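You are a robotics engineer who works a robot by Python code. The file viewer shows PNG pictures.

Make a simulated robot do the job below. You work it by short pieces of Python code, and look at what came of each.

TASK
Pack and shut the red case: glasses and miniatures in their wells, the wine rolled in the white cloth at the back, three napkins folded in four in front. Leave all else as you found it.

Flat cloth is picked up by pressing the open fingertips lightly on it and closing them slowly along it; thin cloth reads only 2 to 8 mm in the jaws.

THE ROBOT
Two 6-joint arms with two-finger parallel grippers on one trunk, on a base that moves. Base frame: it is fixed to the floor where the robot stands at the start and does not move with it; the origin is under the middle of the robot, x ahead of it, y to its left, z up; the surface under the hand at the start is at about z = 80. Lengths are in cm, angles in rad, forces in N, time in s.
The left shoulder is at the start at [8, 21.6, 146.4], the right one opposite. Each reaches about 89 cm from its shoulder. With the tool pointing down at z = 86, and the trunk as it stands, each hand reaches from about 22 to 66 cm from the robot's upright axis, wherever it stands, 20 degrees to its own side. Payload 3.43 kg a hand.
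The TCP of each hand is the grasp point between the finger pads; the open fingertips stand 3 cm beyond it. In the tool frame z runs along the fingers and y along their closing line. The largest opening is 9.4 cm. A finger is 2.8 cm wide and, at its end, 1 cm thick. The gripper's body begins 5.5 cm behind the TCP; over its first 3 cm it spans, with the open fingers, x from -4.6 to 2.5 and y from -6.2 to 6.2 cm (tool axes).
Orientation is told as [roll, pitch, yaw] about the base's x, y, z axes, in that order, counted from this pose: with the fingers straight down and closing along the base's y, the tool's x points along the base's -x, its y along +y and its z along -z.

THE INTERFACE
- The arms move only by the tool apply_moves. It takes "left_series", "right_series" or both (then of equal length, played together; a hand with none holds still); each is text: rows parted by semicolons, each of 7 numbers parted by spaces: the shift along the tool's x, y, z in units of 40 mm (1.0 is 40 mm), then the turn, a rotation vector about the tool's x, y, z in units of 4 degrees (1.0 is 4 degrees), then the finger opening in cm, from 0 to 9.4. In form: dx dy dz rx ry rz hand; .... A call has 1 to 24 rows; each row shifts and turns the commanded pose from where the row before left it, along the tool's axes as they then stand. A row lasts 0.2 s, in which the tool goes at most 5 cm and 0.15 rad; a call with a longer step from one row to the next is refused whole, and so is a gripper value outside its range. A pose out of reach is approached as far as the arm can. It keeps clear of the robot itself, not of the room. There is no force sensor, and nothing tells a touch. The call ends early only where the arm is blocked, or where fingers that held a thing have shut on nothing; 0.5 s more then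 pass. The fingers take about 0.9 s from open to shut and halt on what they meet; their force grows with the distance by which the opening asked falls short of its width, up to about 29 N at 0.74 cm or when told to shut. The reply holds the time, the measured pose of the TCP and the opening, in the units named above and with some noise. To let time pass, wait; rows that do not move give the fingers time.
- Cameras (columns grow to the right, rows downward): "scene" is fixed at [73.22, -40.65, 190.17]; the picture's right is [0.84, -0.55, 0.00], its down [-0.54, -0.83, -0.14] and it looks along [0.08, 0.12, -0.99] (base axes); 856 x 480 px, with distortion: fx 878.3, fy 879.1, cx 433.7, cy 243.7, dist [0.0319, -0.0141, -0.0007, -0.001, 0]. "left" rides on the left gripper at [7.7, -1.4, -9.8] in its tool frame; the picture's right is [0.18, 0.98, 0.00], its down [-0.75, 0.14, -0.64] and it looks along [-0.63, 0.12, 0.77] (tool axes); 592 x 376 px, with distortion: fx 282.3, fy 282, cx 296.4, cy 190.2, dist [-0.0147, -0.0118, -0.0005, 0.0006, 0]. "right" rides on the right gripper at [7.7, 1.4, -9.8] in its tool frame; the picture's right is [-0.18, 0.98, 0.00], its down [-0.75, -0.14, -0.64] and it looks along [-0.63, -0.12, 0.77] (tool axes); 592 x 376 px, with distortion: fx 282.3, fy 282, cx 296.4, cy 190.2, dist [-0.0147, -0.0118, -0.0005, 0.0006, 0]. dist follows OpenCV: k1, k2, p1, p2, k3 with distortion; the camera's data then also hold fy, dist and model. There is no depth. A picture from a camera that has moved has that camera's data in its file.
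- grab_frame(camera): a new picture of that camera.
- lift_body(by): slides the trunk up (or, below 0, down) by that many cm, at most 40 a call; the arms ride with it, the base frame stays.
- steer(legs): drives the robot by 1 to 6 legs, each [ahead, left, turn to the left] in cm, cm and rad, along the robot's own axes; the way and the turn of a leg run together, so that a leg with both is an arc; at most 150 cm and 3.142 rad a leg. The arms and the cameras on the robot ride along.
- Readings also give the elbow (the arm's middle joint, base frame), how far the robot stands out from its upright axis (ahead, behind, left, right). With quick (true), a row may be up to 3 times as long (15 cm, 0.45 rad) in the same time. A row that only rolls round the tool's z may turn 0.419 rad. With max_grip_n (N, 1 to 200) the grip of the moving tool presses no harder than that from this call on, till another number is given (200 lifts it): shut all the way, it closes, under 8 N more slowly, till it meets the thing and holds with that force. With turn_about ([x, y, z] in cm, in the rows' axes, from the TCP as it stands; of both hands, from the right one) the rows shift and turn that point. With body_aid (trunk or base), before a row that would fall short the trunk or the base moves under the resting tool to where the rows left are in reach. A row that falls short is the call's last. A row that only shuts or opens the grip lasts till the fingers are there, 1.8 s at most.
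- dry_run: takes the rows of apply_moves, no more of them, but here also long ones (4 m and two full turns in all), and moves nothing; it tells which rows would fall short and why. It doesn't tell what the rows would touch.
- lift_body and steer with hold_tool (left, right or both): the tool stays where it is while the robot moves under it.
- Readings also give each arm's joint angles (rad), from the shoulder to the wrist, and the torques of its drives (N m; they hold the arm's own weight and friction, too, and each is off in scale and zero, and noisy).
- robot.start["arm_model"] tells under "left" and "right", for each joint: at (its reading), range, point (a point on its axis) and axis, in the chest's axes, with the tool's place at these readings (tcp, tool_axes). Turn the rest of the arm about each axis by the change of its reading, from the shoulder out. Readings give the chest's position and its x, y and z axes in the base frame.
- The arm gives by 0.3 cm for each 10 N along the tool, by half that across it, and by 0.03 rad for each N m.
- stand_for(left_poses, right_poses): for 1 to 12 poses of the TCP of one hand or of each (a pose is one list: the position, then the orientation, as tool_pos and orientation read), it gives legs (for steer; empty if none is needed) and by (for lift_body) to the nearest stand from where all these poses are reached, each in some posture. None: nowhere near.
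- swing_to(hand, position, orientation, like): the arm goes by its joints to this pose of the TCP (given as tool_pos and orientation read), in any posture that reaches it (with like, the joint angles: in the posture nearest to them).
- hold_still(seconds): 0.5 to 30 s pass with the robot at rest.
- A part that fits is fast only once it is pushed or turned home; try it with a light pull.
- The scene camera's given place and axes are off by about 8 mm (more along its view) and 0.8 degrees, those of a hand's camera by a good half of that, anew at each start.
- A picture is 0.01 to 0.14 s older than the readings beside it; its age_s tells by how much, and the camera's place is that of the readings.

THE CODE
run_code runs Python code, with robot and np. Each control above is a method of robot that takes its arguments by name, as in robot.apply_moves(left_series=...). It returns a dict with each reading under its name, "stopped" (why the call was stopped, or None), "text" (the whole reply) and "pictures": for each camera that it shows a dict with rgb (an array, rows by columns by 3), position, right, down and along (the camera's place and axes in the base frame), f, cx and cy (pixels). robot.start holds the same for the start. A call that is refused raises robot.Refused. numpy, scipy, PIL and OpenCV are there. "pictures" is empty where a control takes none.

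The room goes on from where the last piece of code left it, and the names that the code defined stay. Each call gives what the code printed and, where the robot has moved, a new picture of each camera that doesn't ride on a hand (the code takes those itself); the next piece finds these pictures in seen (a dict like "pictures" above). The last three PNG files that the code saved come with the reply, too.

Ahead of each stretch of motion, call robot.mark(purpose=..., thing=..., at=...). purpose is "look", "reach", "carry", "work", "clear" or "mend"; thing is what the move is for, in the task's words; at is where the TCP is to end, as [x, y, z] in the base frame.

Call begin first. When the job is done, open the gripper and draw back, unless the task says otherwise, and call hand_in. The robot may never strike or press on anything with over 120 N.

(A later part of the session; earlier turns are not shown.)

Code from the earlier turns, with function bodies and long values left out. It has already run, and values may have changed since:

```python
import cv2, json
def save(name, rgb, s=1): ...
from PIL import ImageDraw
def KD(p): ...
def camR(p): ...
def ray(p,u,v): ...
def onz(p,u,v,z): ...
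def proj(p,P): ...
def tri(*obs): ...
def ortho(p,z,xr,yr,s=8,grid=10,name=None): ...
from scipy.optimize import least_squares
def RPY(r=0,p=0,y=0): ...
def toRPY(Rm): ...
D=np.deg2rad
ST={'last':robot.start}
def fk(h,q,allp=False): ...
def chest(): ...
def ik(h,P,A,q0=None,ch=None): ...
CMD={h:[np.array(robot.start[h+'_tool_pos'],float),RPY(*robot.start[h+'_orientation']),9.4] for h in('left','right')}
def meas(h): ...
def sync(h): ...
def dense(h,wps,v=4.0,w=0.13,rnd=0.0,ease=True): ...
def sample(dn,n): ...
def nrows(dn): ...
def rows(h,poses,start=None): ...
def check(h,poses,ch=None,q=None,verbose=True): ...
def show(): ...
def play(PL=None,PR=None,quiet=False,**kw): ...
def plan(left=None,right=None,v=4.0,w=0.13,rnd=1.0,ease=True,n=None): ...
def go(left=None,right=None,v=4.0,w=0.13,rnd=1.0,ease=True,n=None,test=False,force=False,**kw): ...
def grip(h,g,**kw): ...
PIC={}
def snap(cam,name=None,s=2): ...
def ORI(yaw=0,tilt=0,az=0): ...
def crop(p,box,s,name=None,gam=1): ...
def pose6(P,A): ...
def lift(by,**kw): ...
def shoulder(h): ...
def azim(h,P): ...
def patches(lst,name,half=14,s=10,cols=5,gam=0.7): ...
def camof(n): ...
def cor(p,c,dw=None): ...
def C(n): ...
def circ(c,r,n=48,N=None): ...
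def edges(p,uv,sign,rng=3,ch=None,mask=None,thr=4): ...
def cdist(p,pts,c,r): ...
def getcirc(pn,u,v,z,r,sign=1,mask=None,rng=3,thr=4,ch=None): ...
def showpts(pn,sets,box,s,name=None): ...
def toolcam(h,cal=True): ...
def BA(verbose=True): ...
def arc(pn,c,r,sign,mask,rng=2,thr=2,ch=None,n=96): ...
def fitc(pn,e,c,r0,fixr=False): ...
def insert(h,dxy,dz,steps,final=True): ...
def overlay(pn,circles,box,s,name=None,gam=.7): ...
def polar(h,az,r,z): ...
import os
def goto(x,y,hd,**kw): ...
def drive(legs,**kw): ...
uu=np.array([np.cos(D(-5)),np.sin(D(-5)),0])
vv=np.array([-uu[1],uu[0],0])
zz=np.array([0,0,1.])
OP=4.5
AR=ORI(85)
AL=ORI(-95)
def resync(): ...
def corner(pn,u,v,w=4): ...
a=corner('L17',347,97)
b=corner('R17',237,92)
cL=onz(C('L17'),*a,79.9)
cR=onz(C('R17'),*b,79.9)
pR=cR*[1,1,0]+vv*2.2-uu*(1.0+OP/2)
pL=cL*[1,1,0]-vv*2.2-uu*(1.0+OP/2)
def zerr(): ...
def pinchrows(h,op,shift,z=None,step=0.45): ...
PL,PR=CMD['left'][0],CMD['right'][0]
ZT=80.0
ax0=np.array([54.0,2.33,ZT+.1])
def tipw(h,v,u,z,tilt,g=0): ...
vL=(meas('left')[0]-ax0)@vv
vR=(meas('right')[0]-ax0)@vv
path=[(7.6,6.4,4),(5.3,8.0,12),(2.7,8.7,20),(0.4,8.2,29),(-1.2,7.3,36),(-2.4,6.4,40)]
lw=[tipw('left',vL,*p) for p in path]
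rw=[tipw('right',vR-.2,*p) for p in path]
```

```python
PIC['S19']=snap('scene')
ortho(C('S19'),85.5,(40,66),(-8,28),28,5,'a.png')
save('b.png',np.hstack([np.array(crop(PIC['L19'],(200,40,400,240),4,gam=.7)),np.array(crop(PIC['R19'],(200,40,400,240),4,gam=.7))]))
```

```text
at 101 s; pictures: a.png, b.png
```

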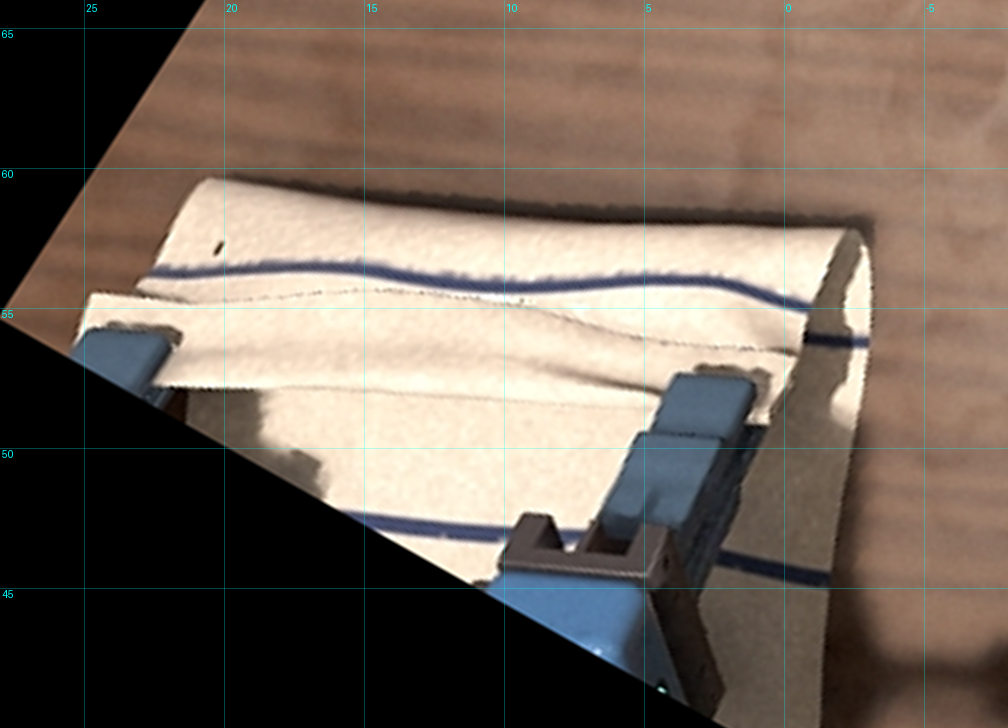

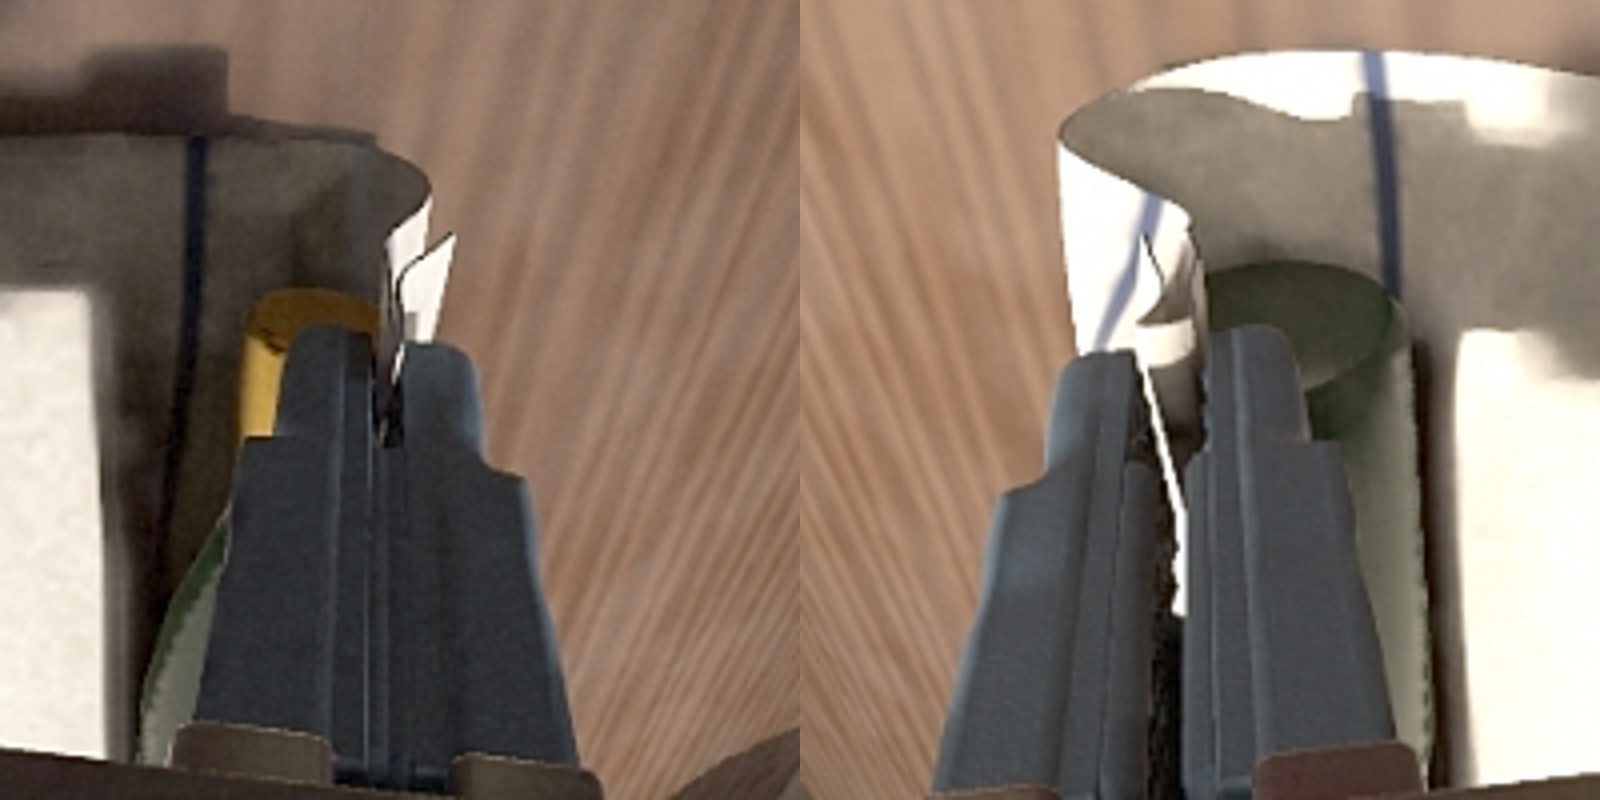

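```python
path=[(-4.6,6.1,43),(-6.4,5.4,45),(-6.2,3.9,45)]
lw=[tipw('left',vL,*p) for p in path]; rw=[tipw('right',vR-.2,*p) for p in path]
go(left=lw,right=rw,v=1.0,w=.08,rnd=.4,quiet=True)
snap('left','L20',1); snap('right','R20',1); PIC['S20']=snap('scene'); show()
ortho(C('S20'),85,(38,64),(-8,28),22,5,'a.png')
save('b.png',np.hstack([np.array(crop(PIC['L20'],(200,40,400,240),3,gam=.7)),np.array(crop(PIC['R20'],(200,40,400,240),3,gam=.7))]))
os.remove('L20.png'); os.remove('R20.png')
```

```text
left [47.49 23.14 86.18] [ 44.9   0.  -94.9] g 0.2 err [ 0.01 -0.13  0.06] 0.002 q [-0.52, -0.548, 0.0, 2.023, -0.49, -0.822, -0.845]
right [45.64  2.43 86.17] [-45.   -0.1  84.9] g 0.76 err [-0.01  0.04  0.05] 0.003 q [-0.84, -0.433, 0.0, 1.957, -0.661, -1.047, -0.52]
t 103.4 base [10.59, 11.89, -0.079] chest [10.63, 12.19, 140.3] stopped None
at 103 s; pictures: scene, a.png, b.png
```

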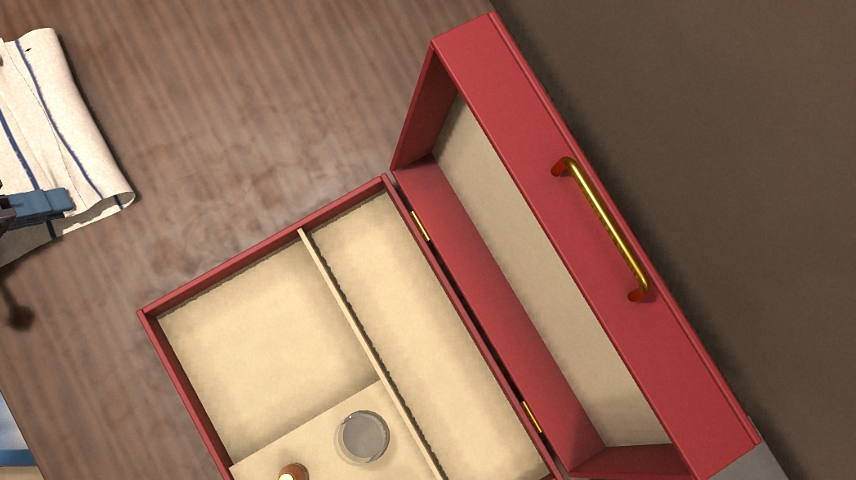

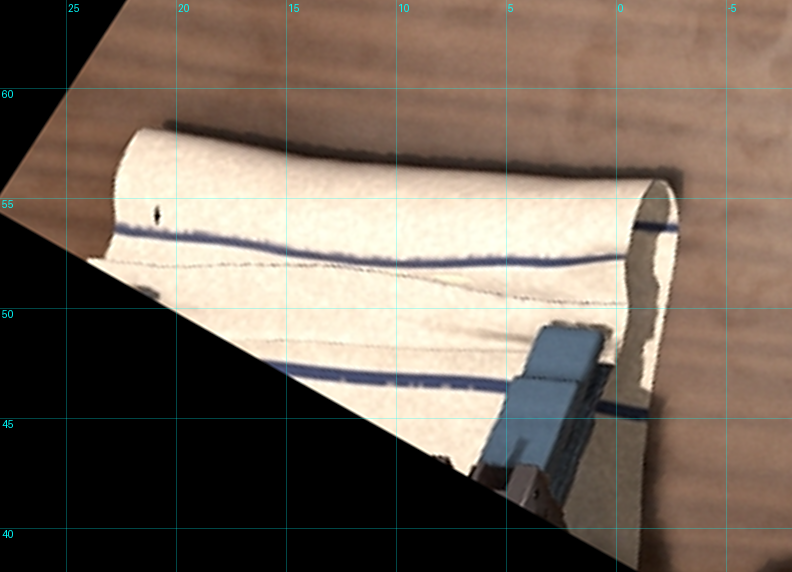

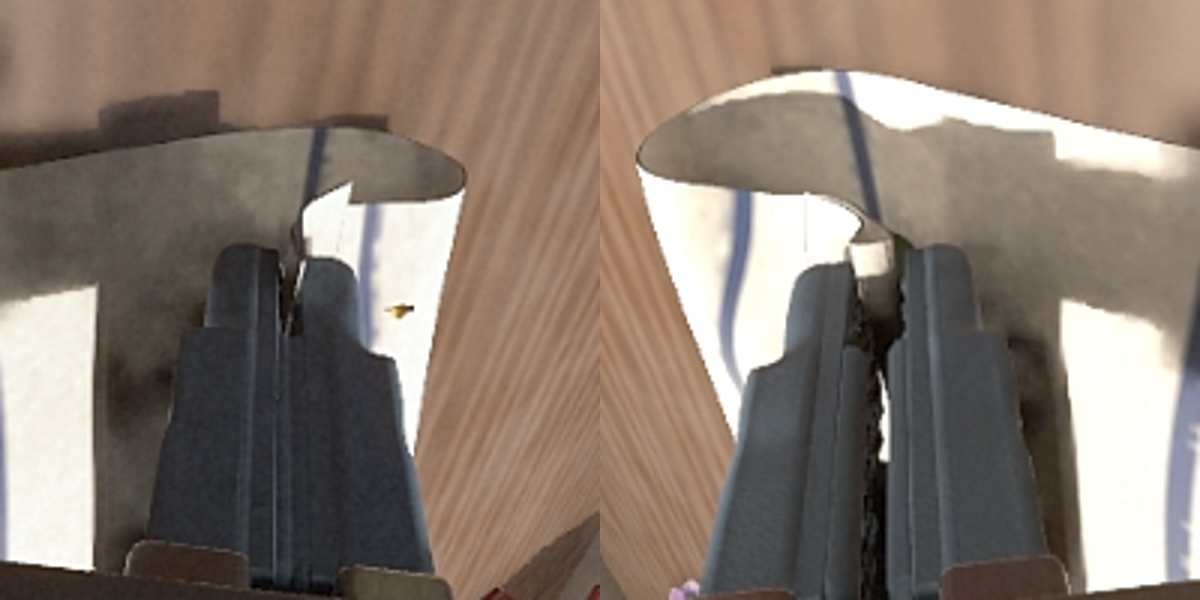

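```python
robot.mark(purpose='clear',thing='white cloth',at=[48,30,93])
(PL,AL1,_),(PR,AR1,_)=CMD['left'],CMD['right']
play([(PL-uu*.2*i,AL1,g) for i,g in enumerate((1.0,2.0,2.4,2.4))],[(PR-uu*.2*i,AR1,g) for i,g in enumerate((1.4,2.2,2.6,2.6))],quiet=True)
lw=[(PL-uu*.8-AL1[:,2]*4.5,AL1,2.4),((47,31,96),ORI(-95,12,-5),7)]
rw=[(PR-uu*.8-AR1[:,2]*4.5,AR1,2.6),((49,1,96),ORI(60,12,0),7)]
go(left=lw,right=rw,v=3,w=.12,rnd=.6)
snap('left','L21',2); snap('right','R21',2); PIC['S21']=snap('scene')
```

```text
left [47.03 30.88 96.06] [ 11.5   0.1 -95.1] g 7.0 err [ 0.03 -0.12  0.06] 0.009 q [-0.005, -0.295, 0.0, 2.354, 0.0, -1.857, -1.578]
right [49.03  1.04 96.07] [-10.1  -6.   60.5] g 7.0 err [0.03 0.04 0.07] 0.006 q [-0.449, -0.091, 0.0, 2.171, -0.075, -1.887, -0.703]
t 107.6 base [10.59, 11.89, -0.079] chest [10.64, 12.2, 140.3] stopped None
at 108 s; pictures: scene, L21.png, R21.png
```

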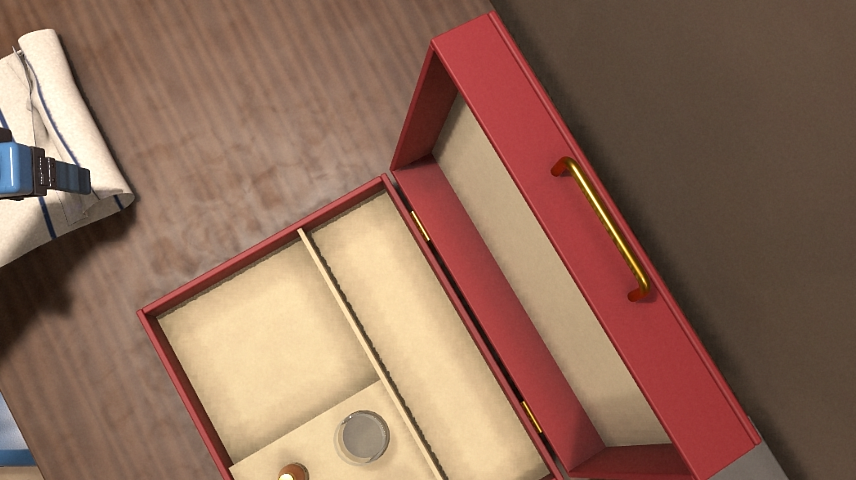

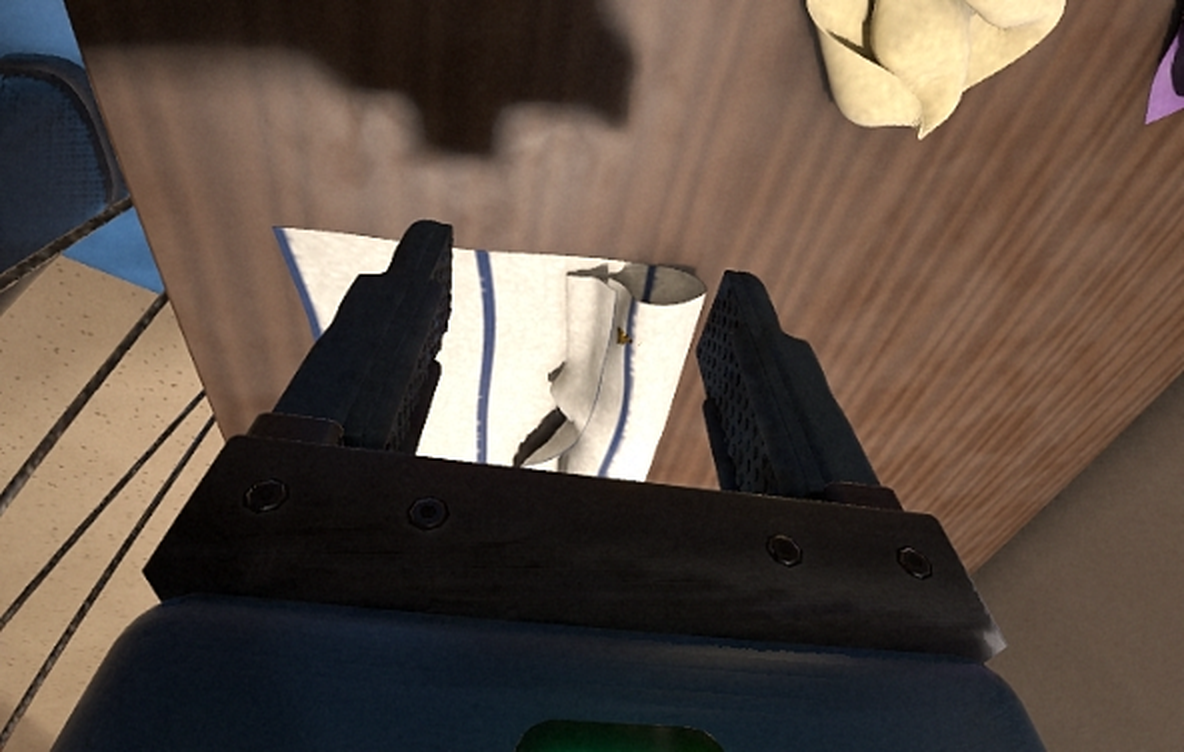

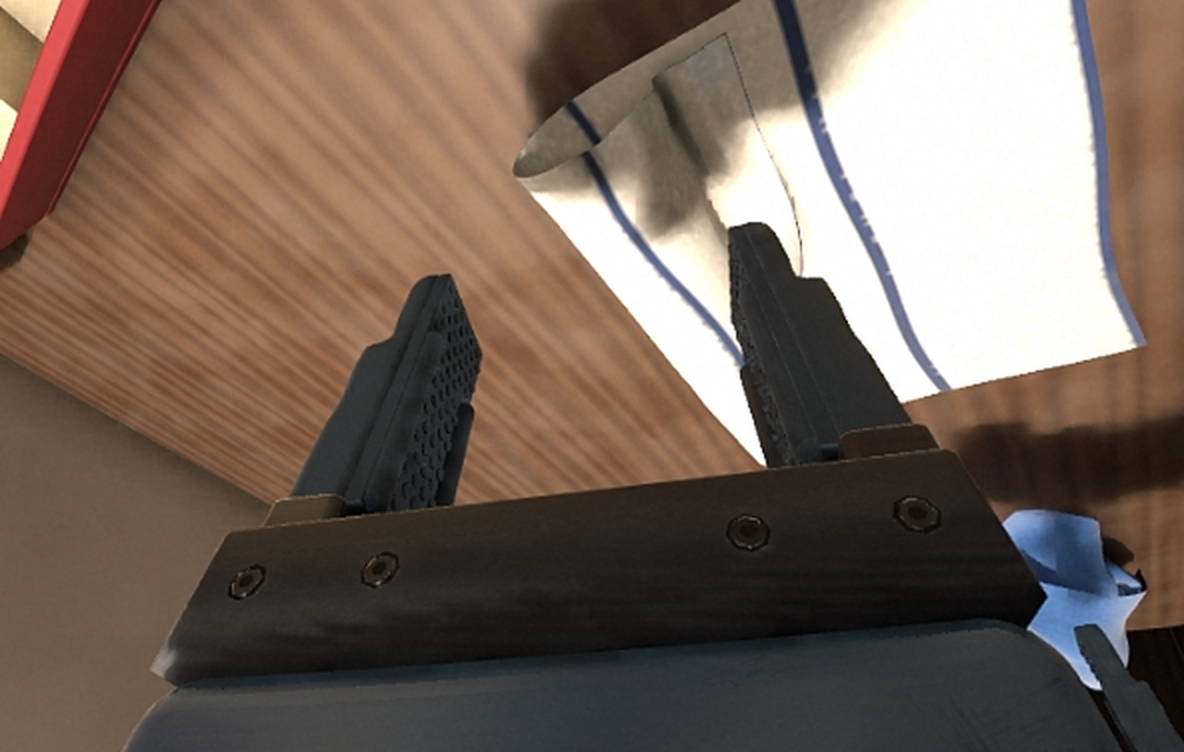

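```python
print(onz(C('L21'),311.5,168.5,84.3))
AROL=ORI(-5)
def rp(v,u,z,g=6.6): return (np.r_[(ax0+vv*v+uu*u)[:2],z+3],AROL,g)
def stroke(uc,zc,R,v=5.7,th0=35,th1=15,press=.35):
    """fingertip waypoints for one rolling stroke toward the robot; returns waypoints and new centre"""
    W=[]
    for th in np.linspace(th0,0,4): W.append((uc-R*D(th0-th)+1.4+R*np.sin(D(th)),zc+R*np.cos(D(th))-press))
    uc2=uc-R*D(th0)-2.8
    for th in np.linspace(0,th1,3): W.append((uc2-R*D(th)-1.4-R*np.sin(D(th)),zc+R*np.cos(D(th))-press))
    return [rp(v,u,z) for u,z in W],uc2-R*D(th1),W
uc=-1.35
W,uc1,raw=stroke(uc,82.9,2.9); print(np.round(raw,2),uc1)
robot.mark(purpose='work',thing='wine in the white cloth',at=W[-1][0].tolist())
go(right=[rp(5.7,raw[0][0]+.3,raw[0][1]+2.5),rp(5.7,raw[0][0]+.1,raw[0][1]+.6)],v=3.5,w=.14,rnd=.4,quiet=True)
print(zerr())
go(right=W,v=1.2,rnd=.2); print(zerr())
snap('left','L22',2); snap('right','R22',2)
```

```text
[51.96894999 22.49864443 84.3       ]
[[ 1.71 84.93]
 [ 0.61 85.21]
 [-0.54 85.39]
 [-1.72 85.45]
 [-7.32 85.45]
 [-8.08 85.43]
 [-8.83 85.35]] -6.680727415391778
([0.05, 0.01], [4.78, 13.56])
left [47.05 30.86 96.04] [ 11.6   0.1 -95.1] g 7.0 err [ 0.05 -0.14  0.04] 0.008 q [-0.007, -0.297, 0.0, 2.353, -0.002, -1.855, -1.576]
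right [45.66  8.83 88.41] [-0.1  0.  -4.9] g 6.6 err [-0.04  0.05  0.06] 0.003 q [-0.656, -0.028, 0.0, 1.871, -0.002, -1.841, 0.665]
t 112.7 base [10.59, 11.89, -0.079] chest [10.64, 12.2, 140.3] stopped None
([0.04, 0.06], [4.06, 8.77])
at 113 s; pictures: scene, L22.png, R22.png
```

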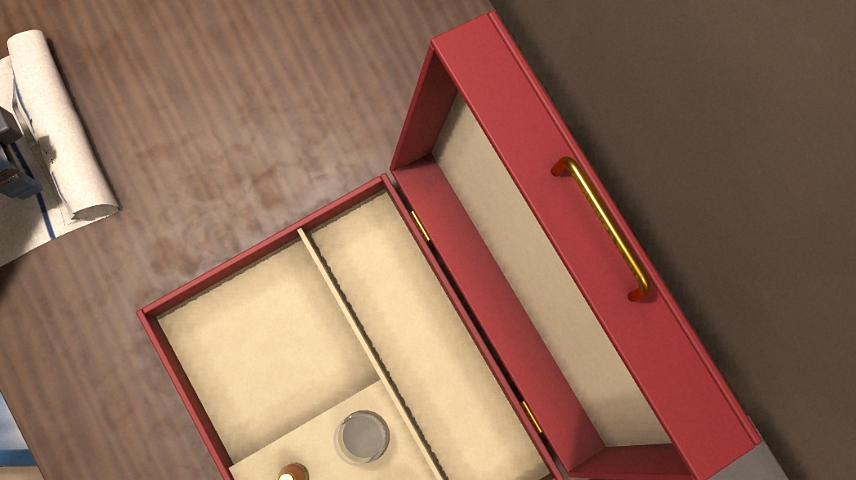

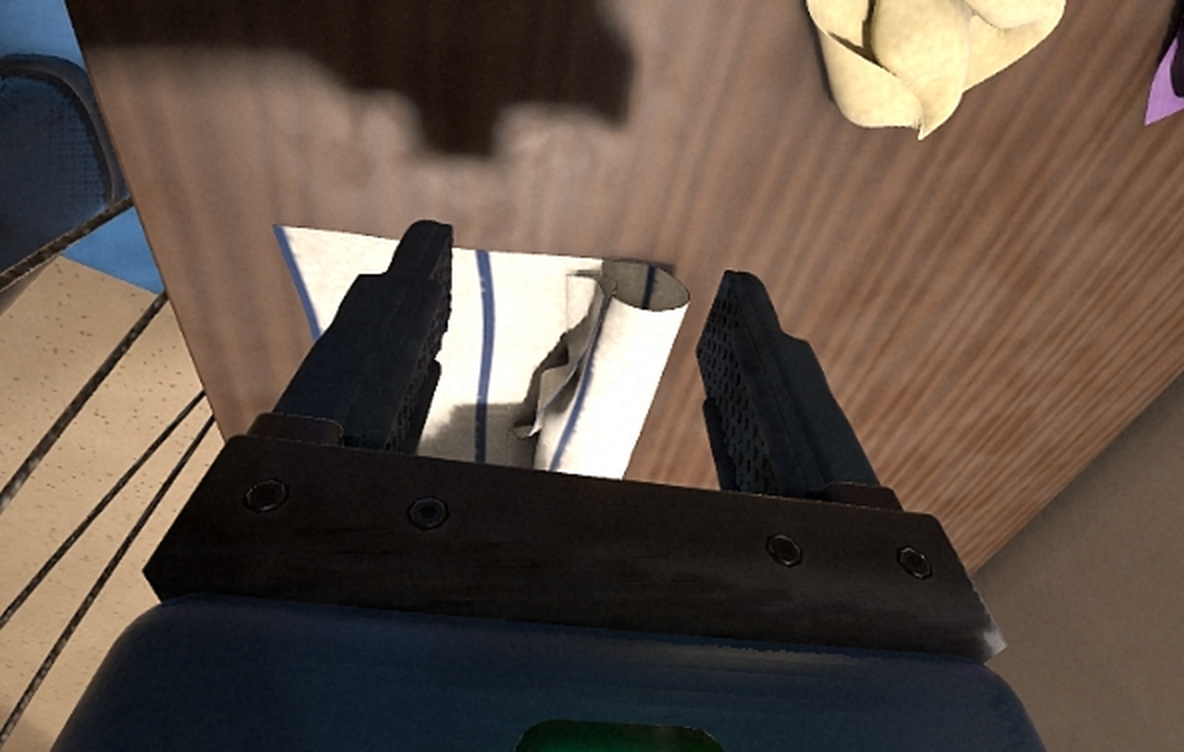

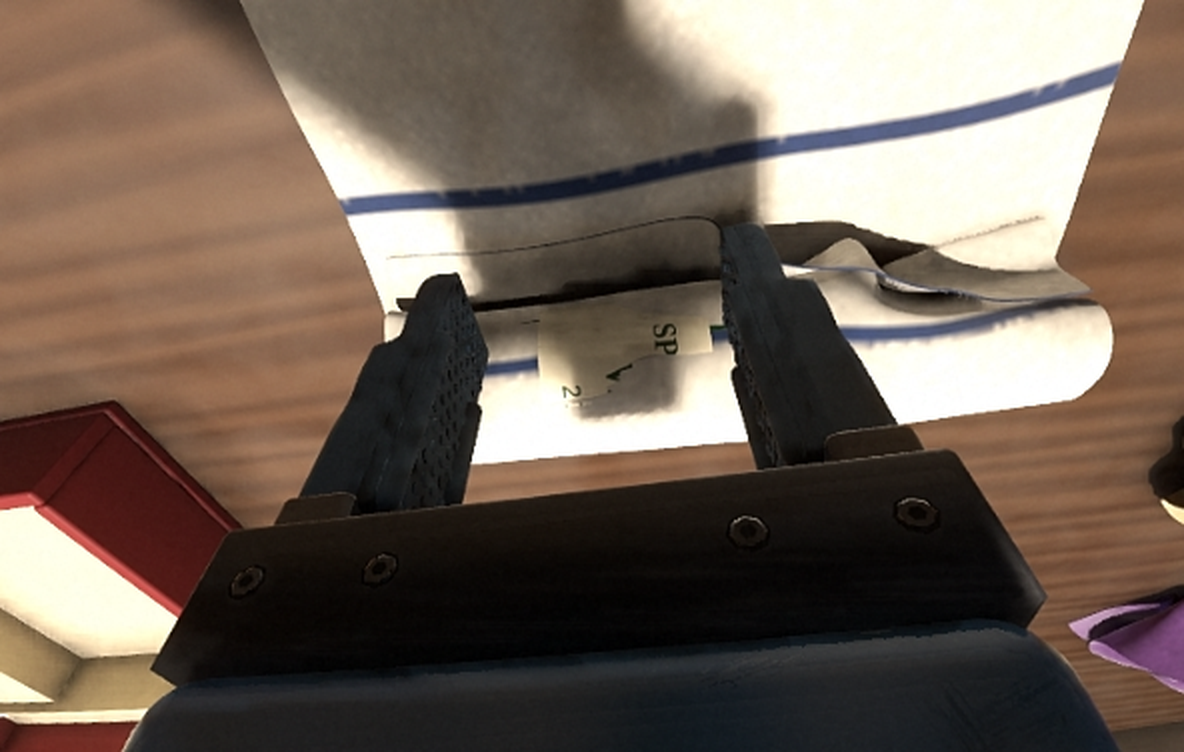

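```python
PIC['S22']=snap('scene')
def cyl_overlay(pn,uc,zc,R,vs,box,s,name=None,axis=None):
    I=crop(PIC[pn],box,s); d=ImageDraw.Draw(I); t=np.linspace(0,2*np.pi,48,endpoint=False)
    for k,v in enumerate(vs):
        P=(ax0*[1,1,0]+vv*v+uu*uc+zz*zc)+R*(np.cos(t)[:,None]*uu+np.sin(t)[:,None]*zz)
        for u_,v_ in proj(C(pn),P):
            x=(u_-box[0]+.5)*s;y=(v_-box[1]+.5)*s; d.ellipse([x-1.3,y-1.3,x+1.3,y+1.3],fill=[(0,255,0),(255,0,255),(255,0,0)][k%3])
    if name: I.save(name)
    return I
cyl_overlay('S22',-3.2,82.7,2.8,[0,5,10],(0,20,140,250),5,'a.png')
cyl_overlay('R22',-3.2,82.7,2.8,[0,5,10],(170,90,570,250),4,'b.png')
```

```text
at 113 s; pictures: a.png, b.png
```

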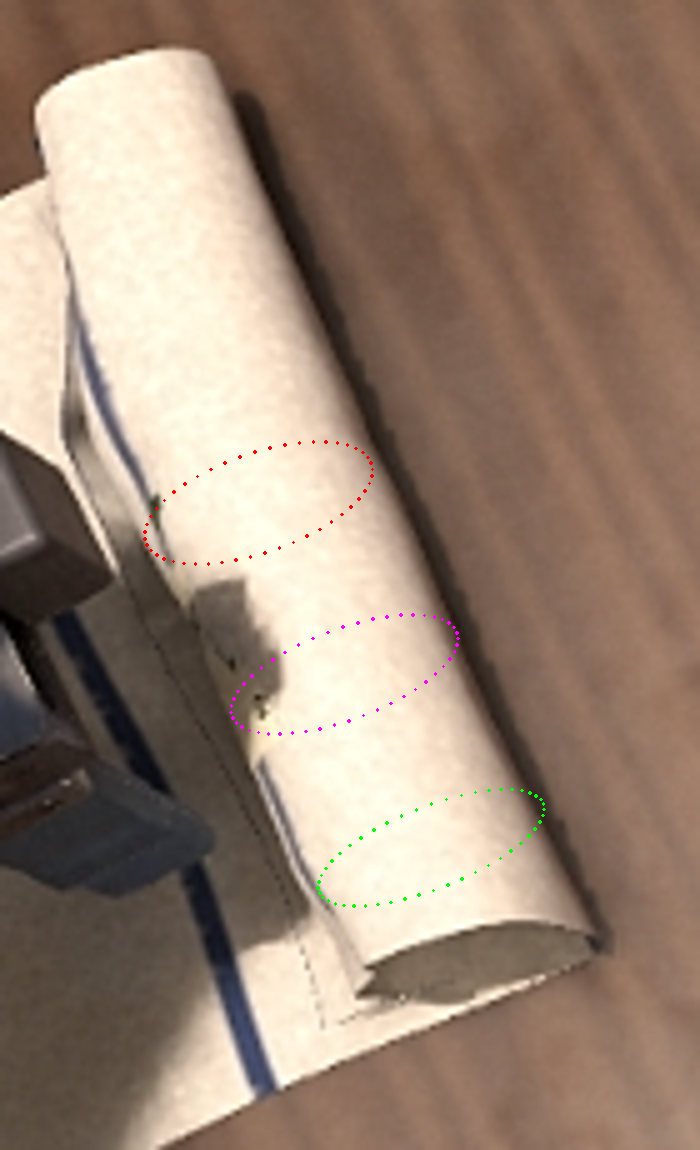

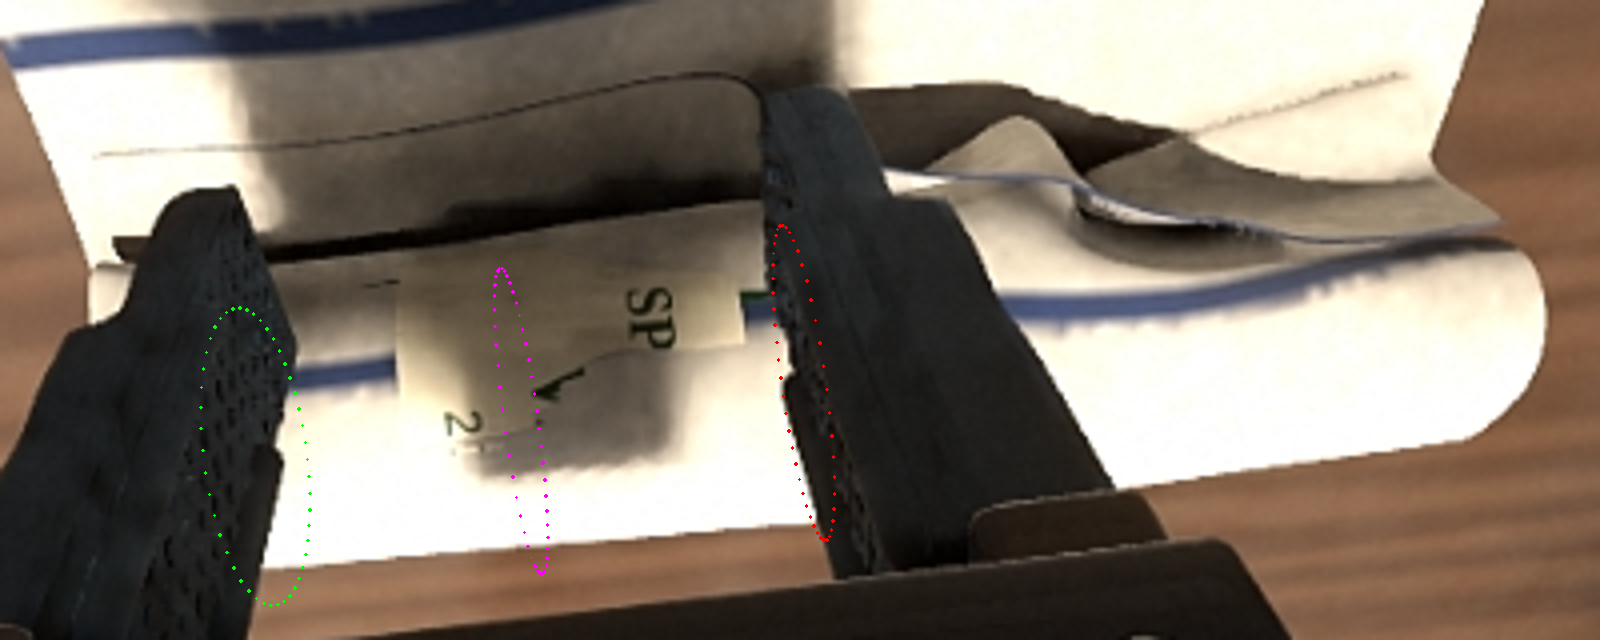

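```python
def fitcyl(obs,x0,dirv=None,fix=None):
    def f(x):
        r=[]; a=ax0*[1,1,0]+uu*x[0]+zz*x[1]+vv*5; dv=vv+uu*x[3]; dv/=np.linalg.norm(dv)
        for pn,u,v in obs:
            o,d=ray(C(pn),u,v); n=np.cross(d,dv); n/=np.linalg.norm(n); r.append(abs((a-o)@n)-x[2])
        return np.r_[r,x[3]*1.0,(x[2]-x0[2])*.3]
    s=least_squares(f,list(x0)+[0]); print(np.round(s.x,2),np.round(s.fun,2)); return s.x
def bx(pn,box,s,pts): return [(pn,box[0]+x/s-.5,box[1]+y/s-.5) for x,y in pts]
obs=bx('R22',(170,90),4,[(320,258),(560,228),(750,200),(320,567),(560,545),(800,524)])+bx('S22',(0,20),5,[(545,828),(462,650),(380,475),(258,760),(185,600)])
fitcyl(obs,[-3.3,82.5,2.8])
```

```text
[-3.370e+00  8.206e+01  2.830e+00  3.000e-02] [ 0.07  0.06  0.14  0.05  0.07  0.12 -0.05 -0.07 -0.1  -0.15 -0.14  0.03
  0.01]
at 113 s; pictures: none, as the robot has not moved
```

```python
uc=-3.4
W,uc1,raw=stroke(uc,82.4,2.85,th0=30); print(np.round(raw,2),uc1)
robot.mark(purpose='work',thing='wine in the white cloth',at=W[-1][0].tolist())
P=CMD['right'][0]
go(right=[(P+zz*1.8+uu*1.5,AROL,6.6),rp(5.7,raw[0][0]-1,87.0),rp(5.7,raw[0][0]+.15,raw[0][1]+.8)],v=2.8,rnd=.4,quiet=True)
go(right=W[:4]+[rp(5.7,raw[3][0]-1.5,raw[3][1])],v=1.0,rnd=.2); print(zerr())
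snap('left','L23',1)
```

```text
[[ -0.58  84.52]
 [ -1.52  84.73]
 [ -2.5   84.86]
 [ -3.49  84.9 ]
 [ -9.09  84.9 ]
 [ -9.84  84.88]
 [-10.58  84.8 ]] -8.438384765682727
left [46.98 30.87 96.05] [ 11.6   0.1 -95.1] g 7.0 err [-0.02 -0.13  0.05] 0.008 q [-0.007, -0.297, 0.0, 2.353, -0.002, -1.854, -1.576]
right [49.59  8.61 88.48] [ 0.6 -0.2 -5. ] g 6.62 err [0.07 0.17 0.58] 0.01 q [-0.586, 0.058, 0.0, 1.775, 0.009, -1.824, 0.6]
t 116.3 base [10.59, 11.89, -0.079] chest [10.53, 12.21, 140.31] stopped None
([0.05, 0.58], [4.46, 5.02])
at 116 s; pictures: scene, L23.png
```

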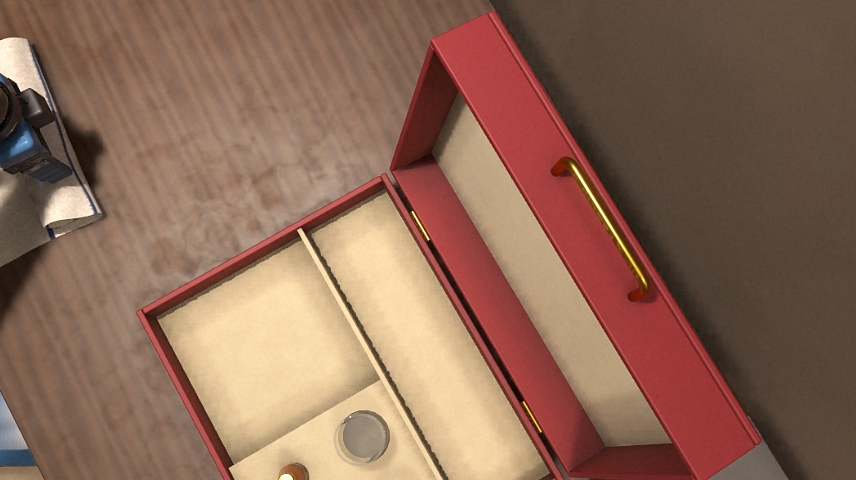

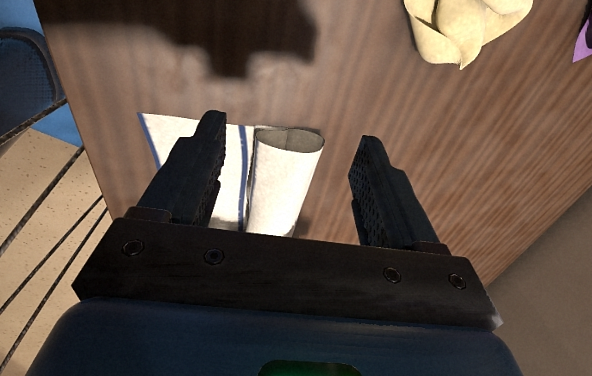

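```python
W2=[(w[0]+zz*.15,w[1],w[2]) for w in W[4:]]
go(right=W2,v=1.2,rnd=.2,quiet=True); print(zerr())
snap('left','L24',2); snap('right','R24',2); PIC['S24']=snap('scene')
cyl_overlay('R24',uc1,82.4,2.85,[0,5,10],(100,60,590,250),3,'R24.png')
```

```text
([0.08, 0.57], [3.9, 2.47])
at 121 s; pictures: scene, L24.png, R24.png
```

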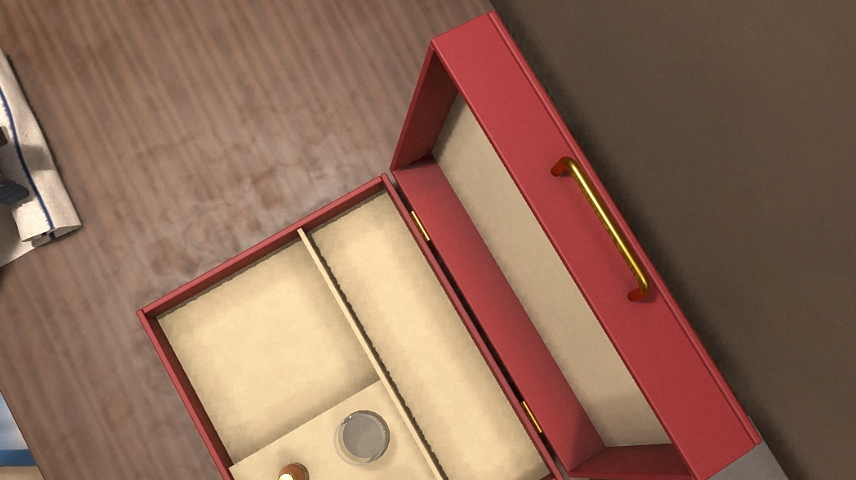

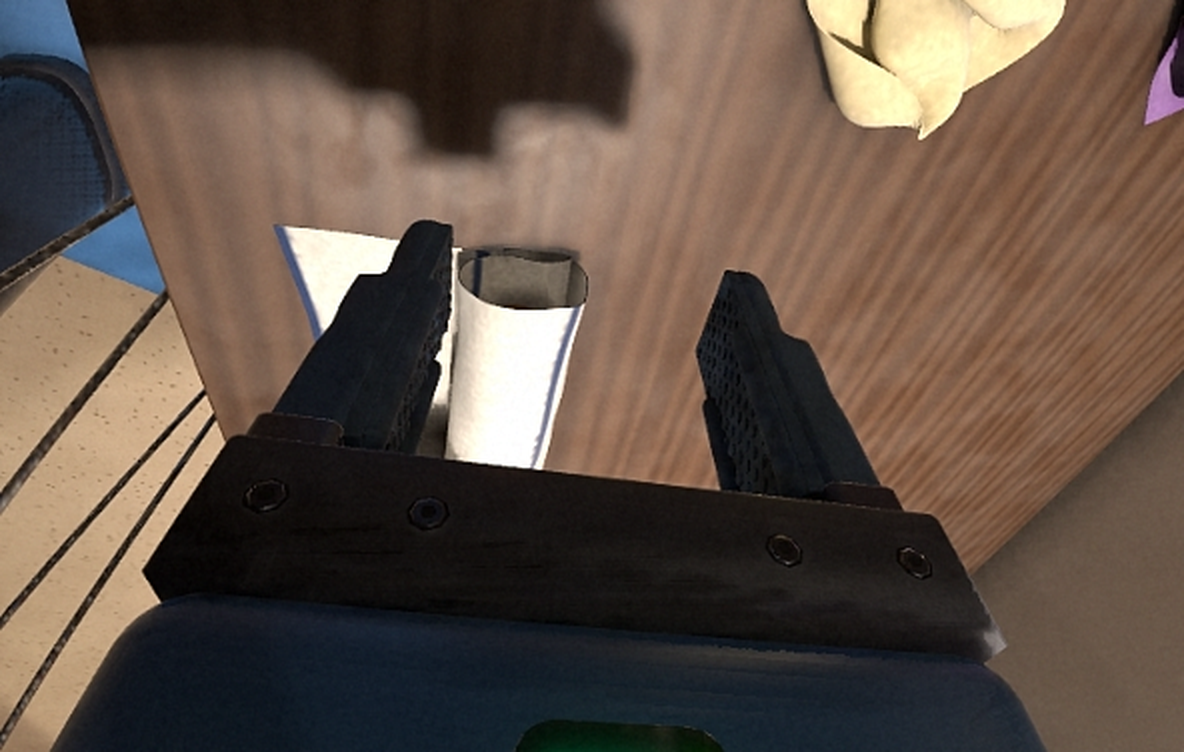

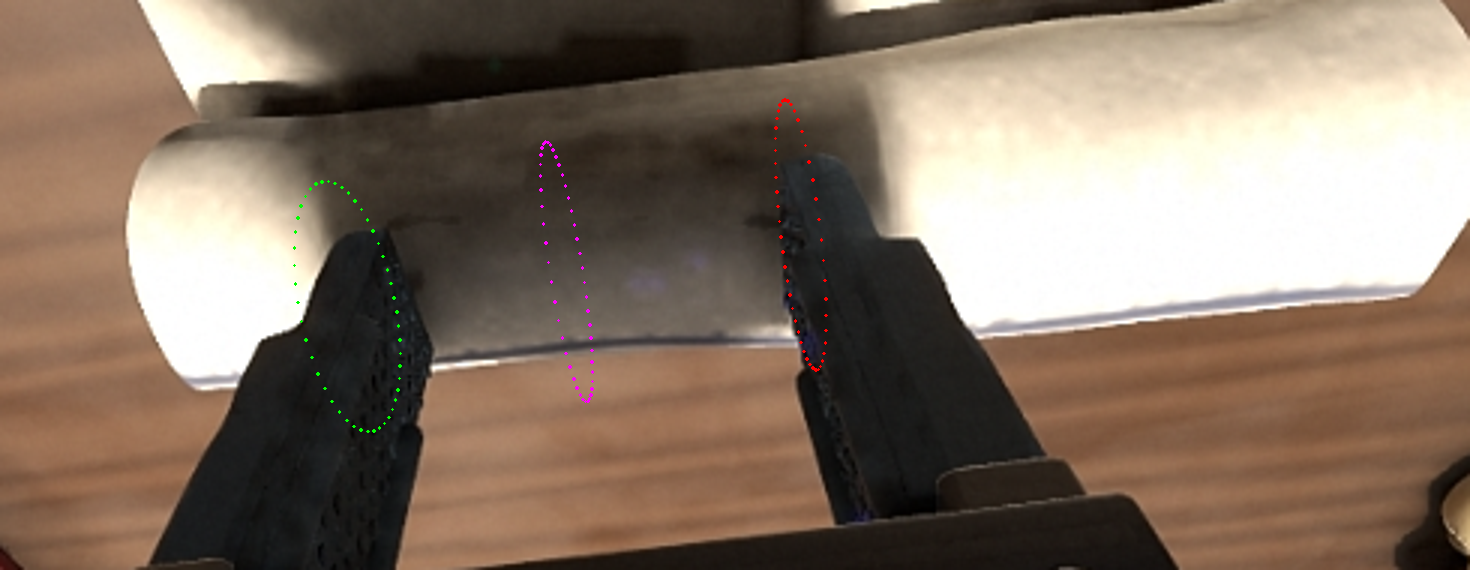

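```python
W,uc1,raw=stroke(-11.0,82.8,2.85,th0=30,press=.38); print(np.round(raw,2))
robot.mark(purpose='work',thing='wine in the white cloth',at=W[-1][0].tolist())
go(right=[rp(5.7,-12.0,85.1),rp(5.7,-13.0,85.05)],v=1.2,rnd=.2,quiet=True)
go(right=[rp(5.7,-12.8,86.8),rp(5.7,-9.3,87.2),rp(5.7,raw[0][0]+.15,raw[0][1]+.8)],v=2.6,rnd=.4,quiet=True)
snap('left','L25',1); snap('right','R25',1)
cyl_overlay('R25',-11.0,82.5,2.9,[0,5,10],(100,0,590,250),2,'R25.png')
```

```text
[[ -8.18  84.89]
 [ -9.12  85.1 ]
 [-10.1   85.23]
 [-11.09  85.27]
 [-16.69  85.27]
 [-17.44  85.25]
 [-18.18  85.17]]
at 124 s; pictures: scene, L25.png, R25.png
```

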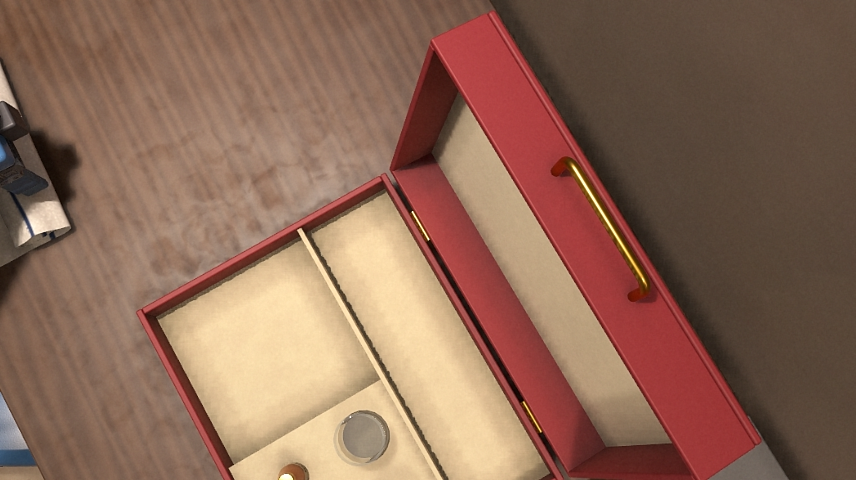

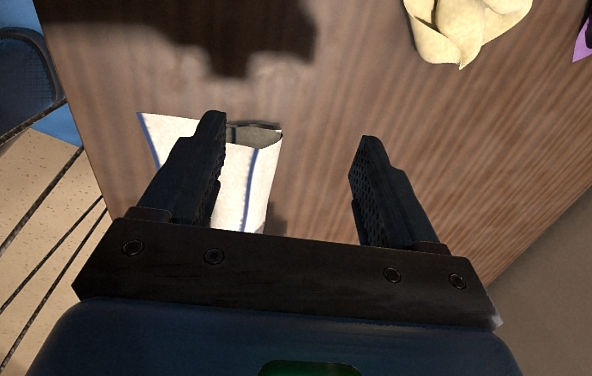

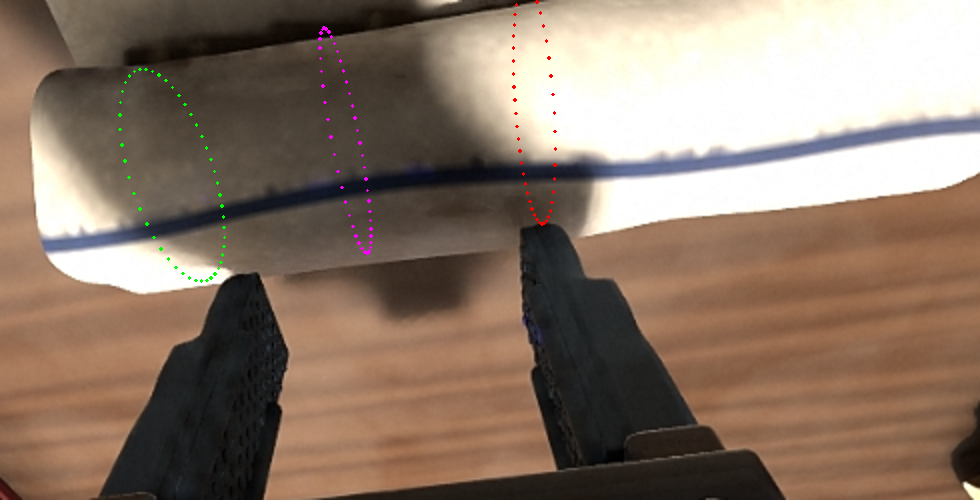

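```python
go(right=W[:4]+[rp(5.7,-14,85.27),rp(5.7,-18.6,85.27)],v=1.2,rnd=.2); print(zerr())
snap('left','L26',2); snap('right','R26',1)
cyl_overlay('R26',-17.2,82.5,2.9,[0,5,10],(0,0,590,250),2,'R26.png')
```

```text
left [47.03 30.85 96.06] [ 11.6   0.1 -95.1] g 7.0 err [ 0.03 -0.15  0.06] 0.008 q [-0.007, -0.295, 0.0, 2.353, -0.002, -1.855, -1.576]
right [36.    9.7  88.37] [ 0.  -0.2 -5. ] g 6.6 err [0.03 0.07 0.1 ] 0.004 q [-0.878, -0.22, 0.0, 2.056, -0.002, -1.834, 0.888]
t 126.5 base [10.59, 11.89, -0.079] chest [10.61, 12.18, 140.3] stopped None
([0.06, 0.1], [4.55, 3.65])
at 127 s; pictures: scene, L26.png, R26.png
```

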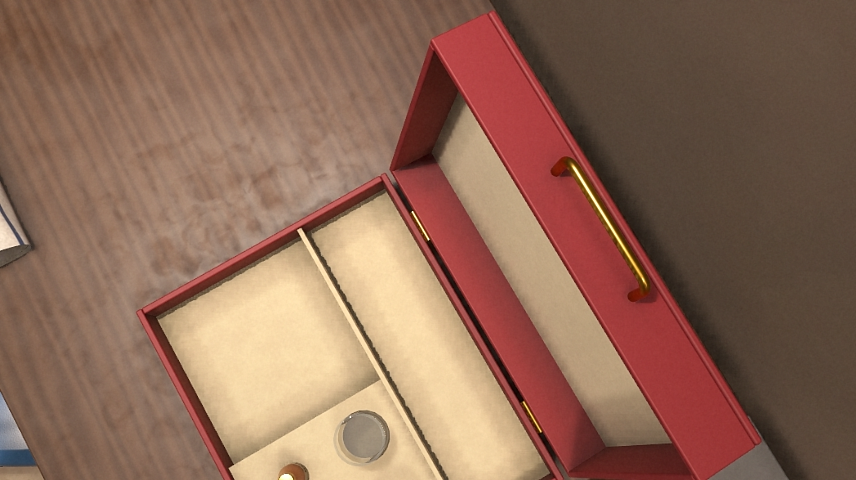

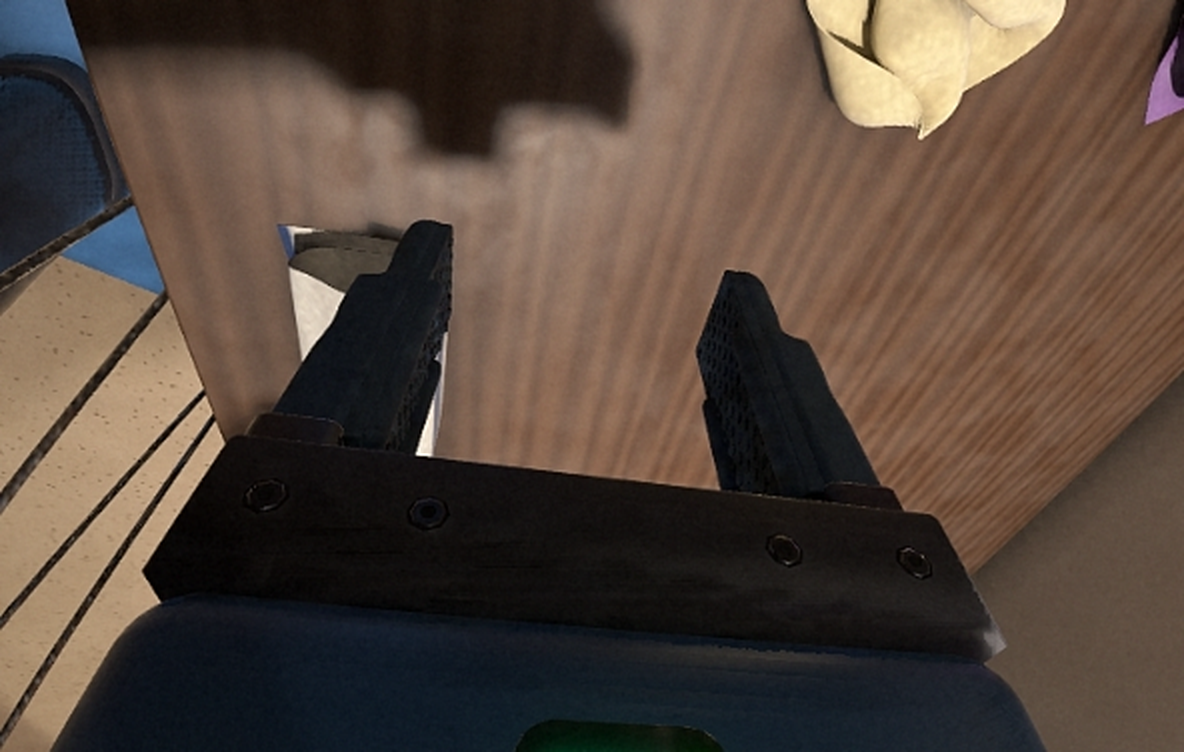

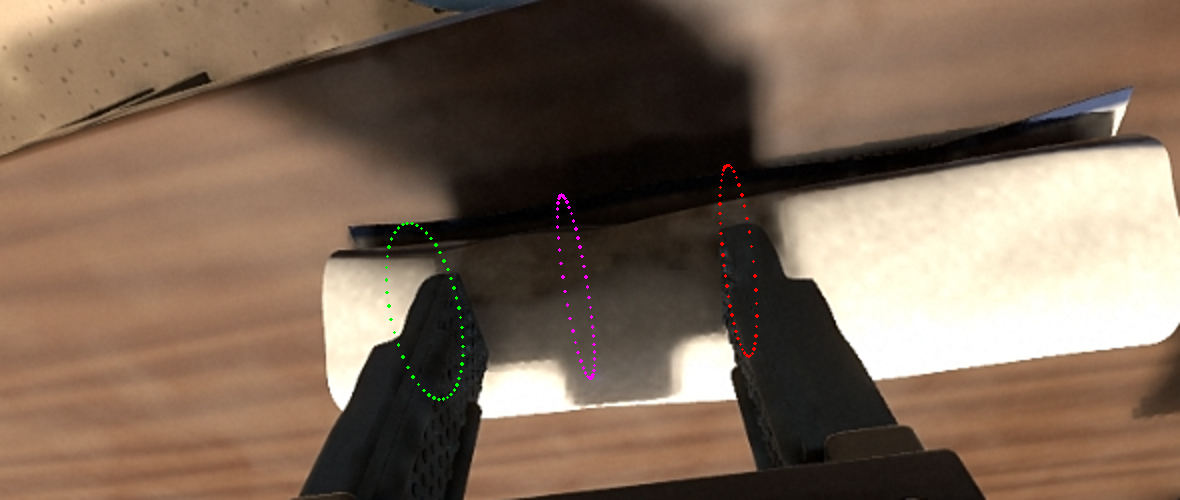

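```python
robot.mark(purpose='work',thing='wine in the white cloth',at=rp(5.7,-20.3,85.0)[0].tolist())
go(right=[rp(5.7,-18.0,86.8),rp(5.7,-14.2,87.0),rp(5.7,-13.4,85.7)],v=2.6,rnd=.4,quiet=True)
go(right=[rp(5.7,-13.6,84.9),rp(5.7,-15.5,85.0),rp(5.7,-20.3,85.0)],v=1.2,rnd=.2); print(zerr())
snap('right','R27',1)
cyl_overlay('R27',-19.2,82.5,2.9,[0,5,10],(0,0,590,250),2,'R27.png')
```

```text
left [46.97 30.89 96.06] [ 11.6   0.1 -95.1] g 7.0 err [-0.03 -0.11  0.06] 0.008 q [-0.007, -0.297, 0.0, 2.353, -0.002, -1.855, -1.576]
right [34.28  9.98 88.55] [ 0.3 -0.3 -4.9] g 6.6 err [0.01 0.2  0.55] 0.007 q [-0.929, -0.25, 0.0, 2.086, 0.0, -1.829, 0.937]
t 130.9 base [10.58, 11.89, -0.079] chest [10.52, 12.23, 140.31] stopped None
([0.06, 0.55], [4.75, -1.19])
at 131 s; pictures: scene, R27.png
```

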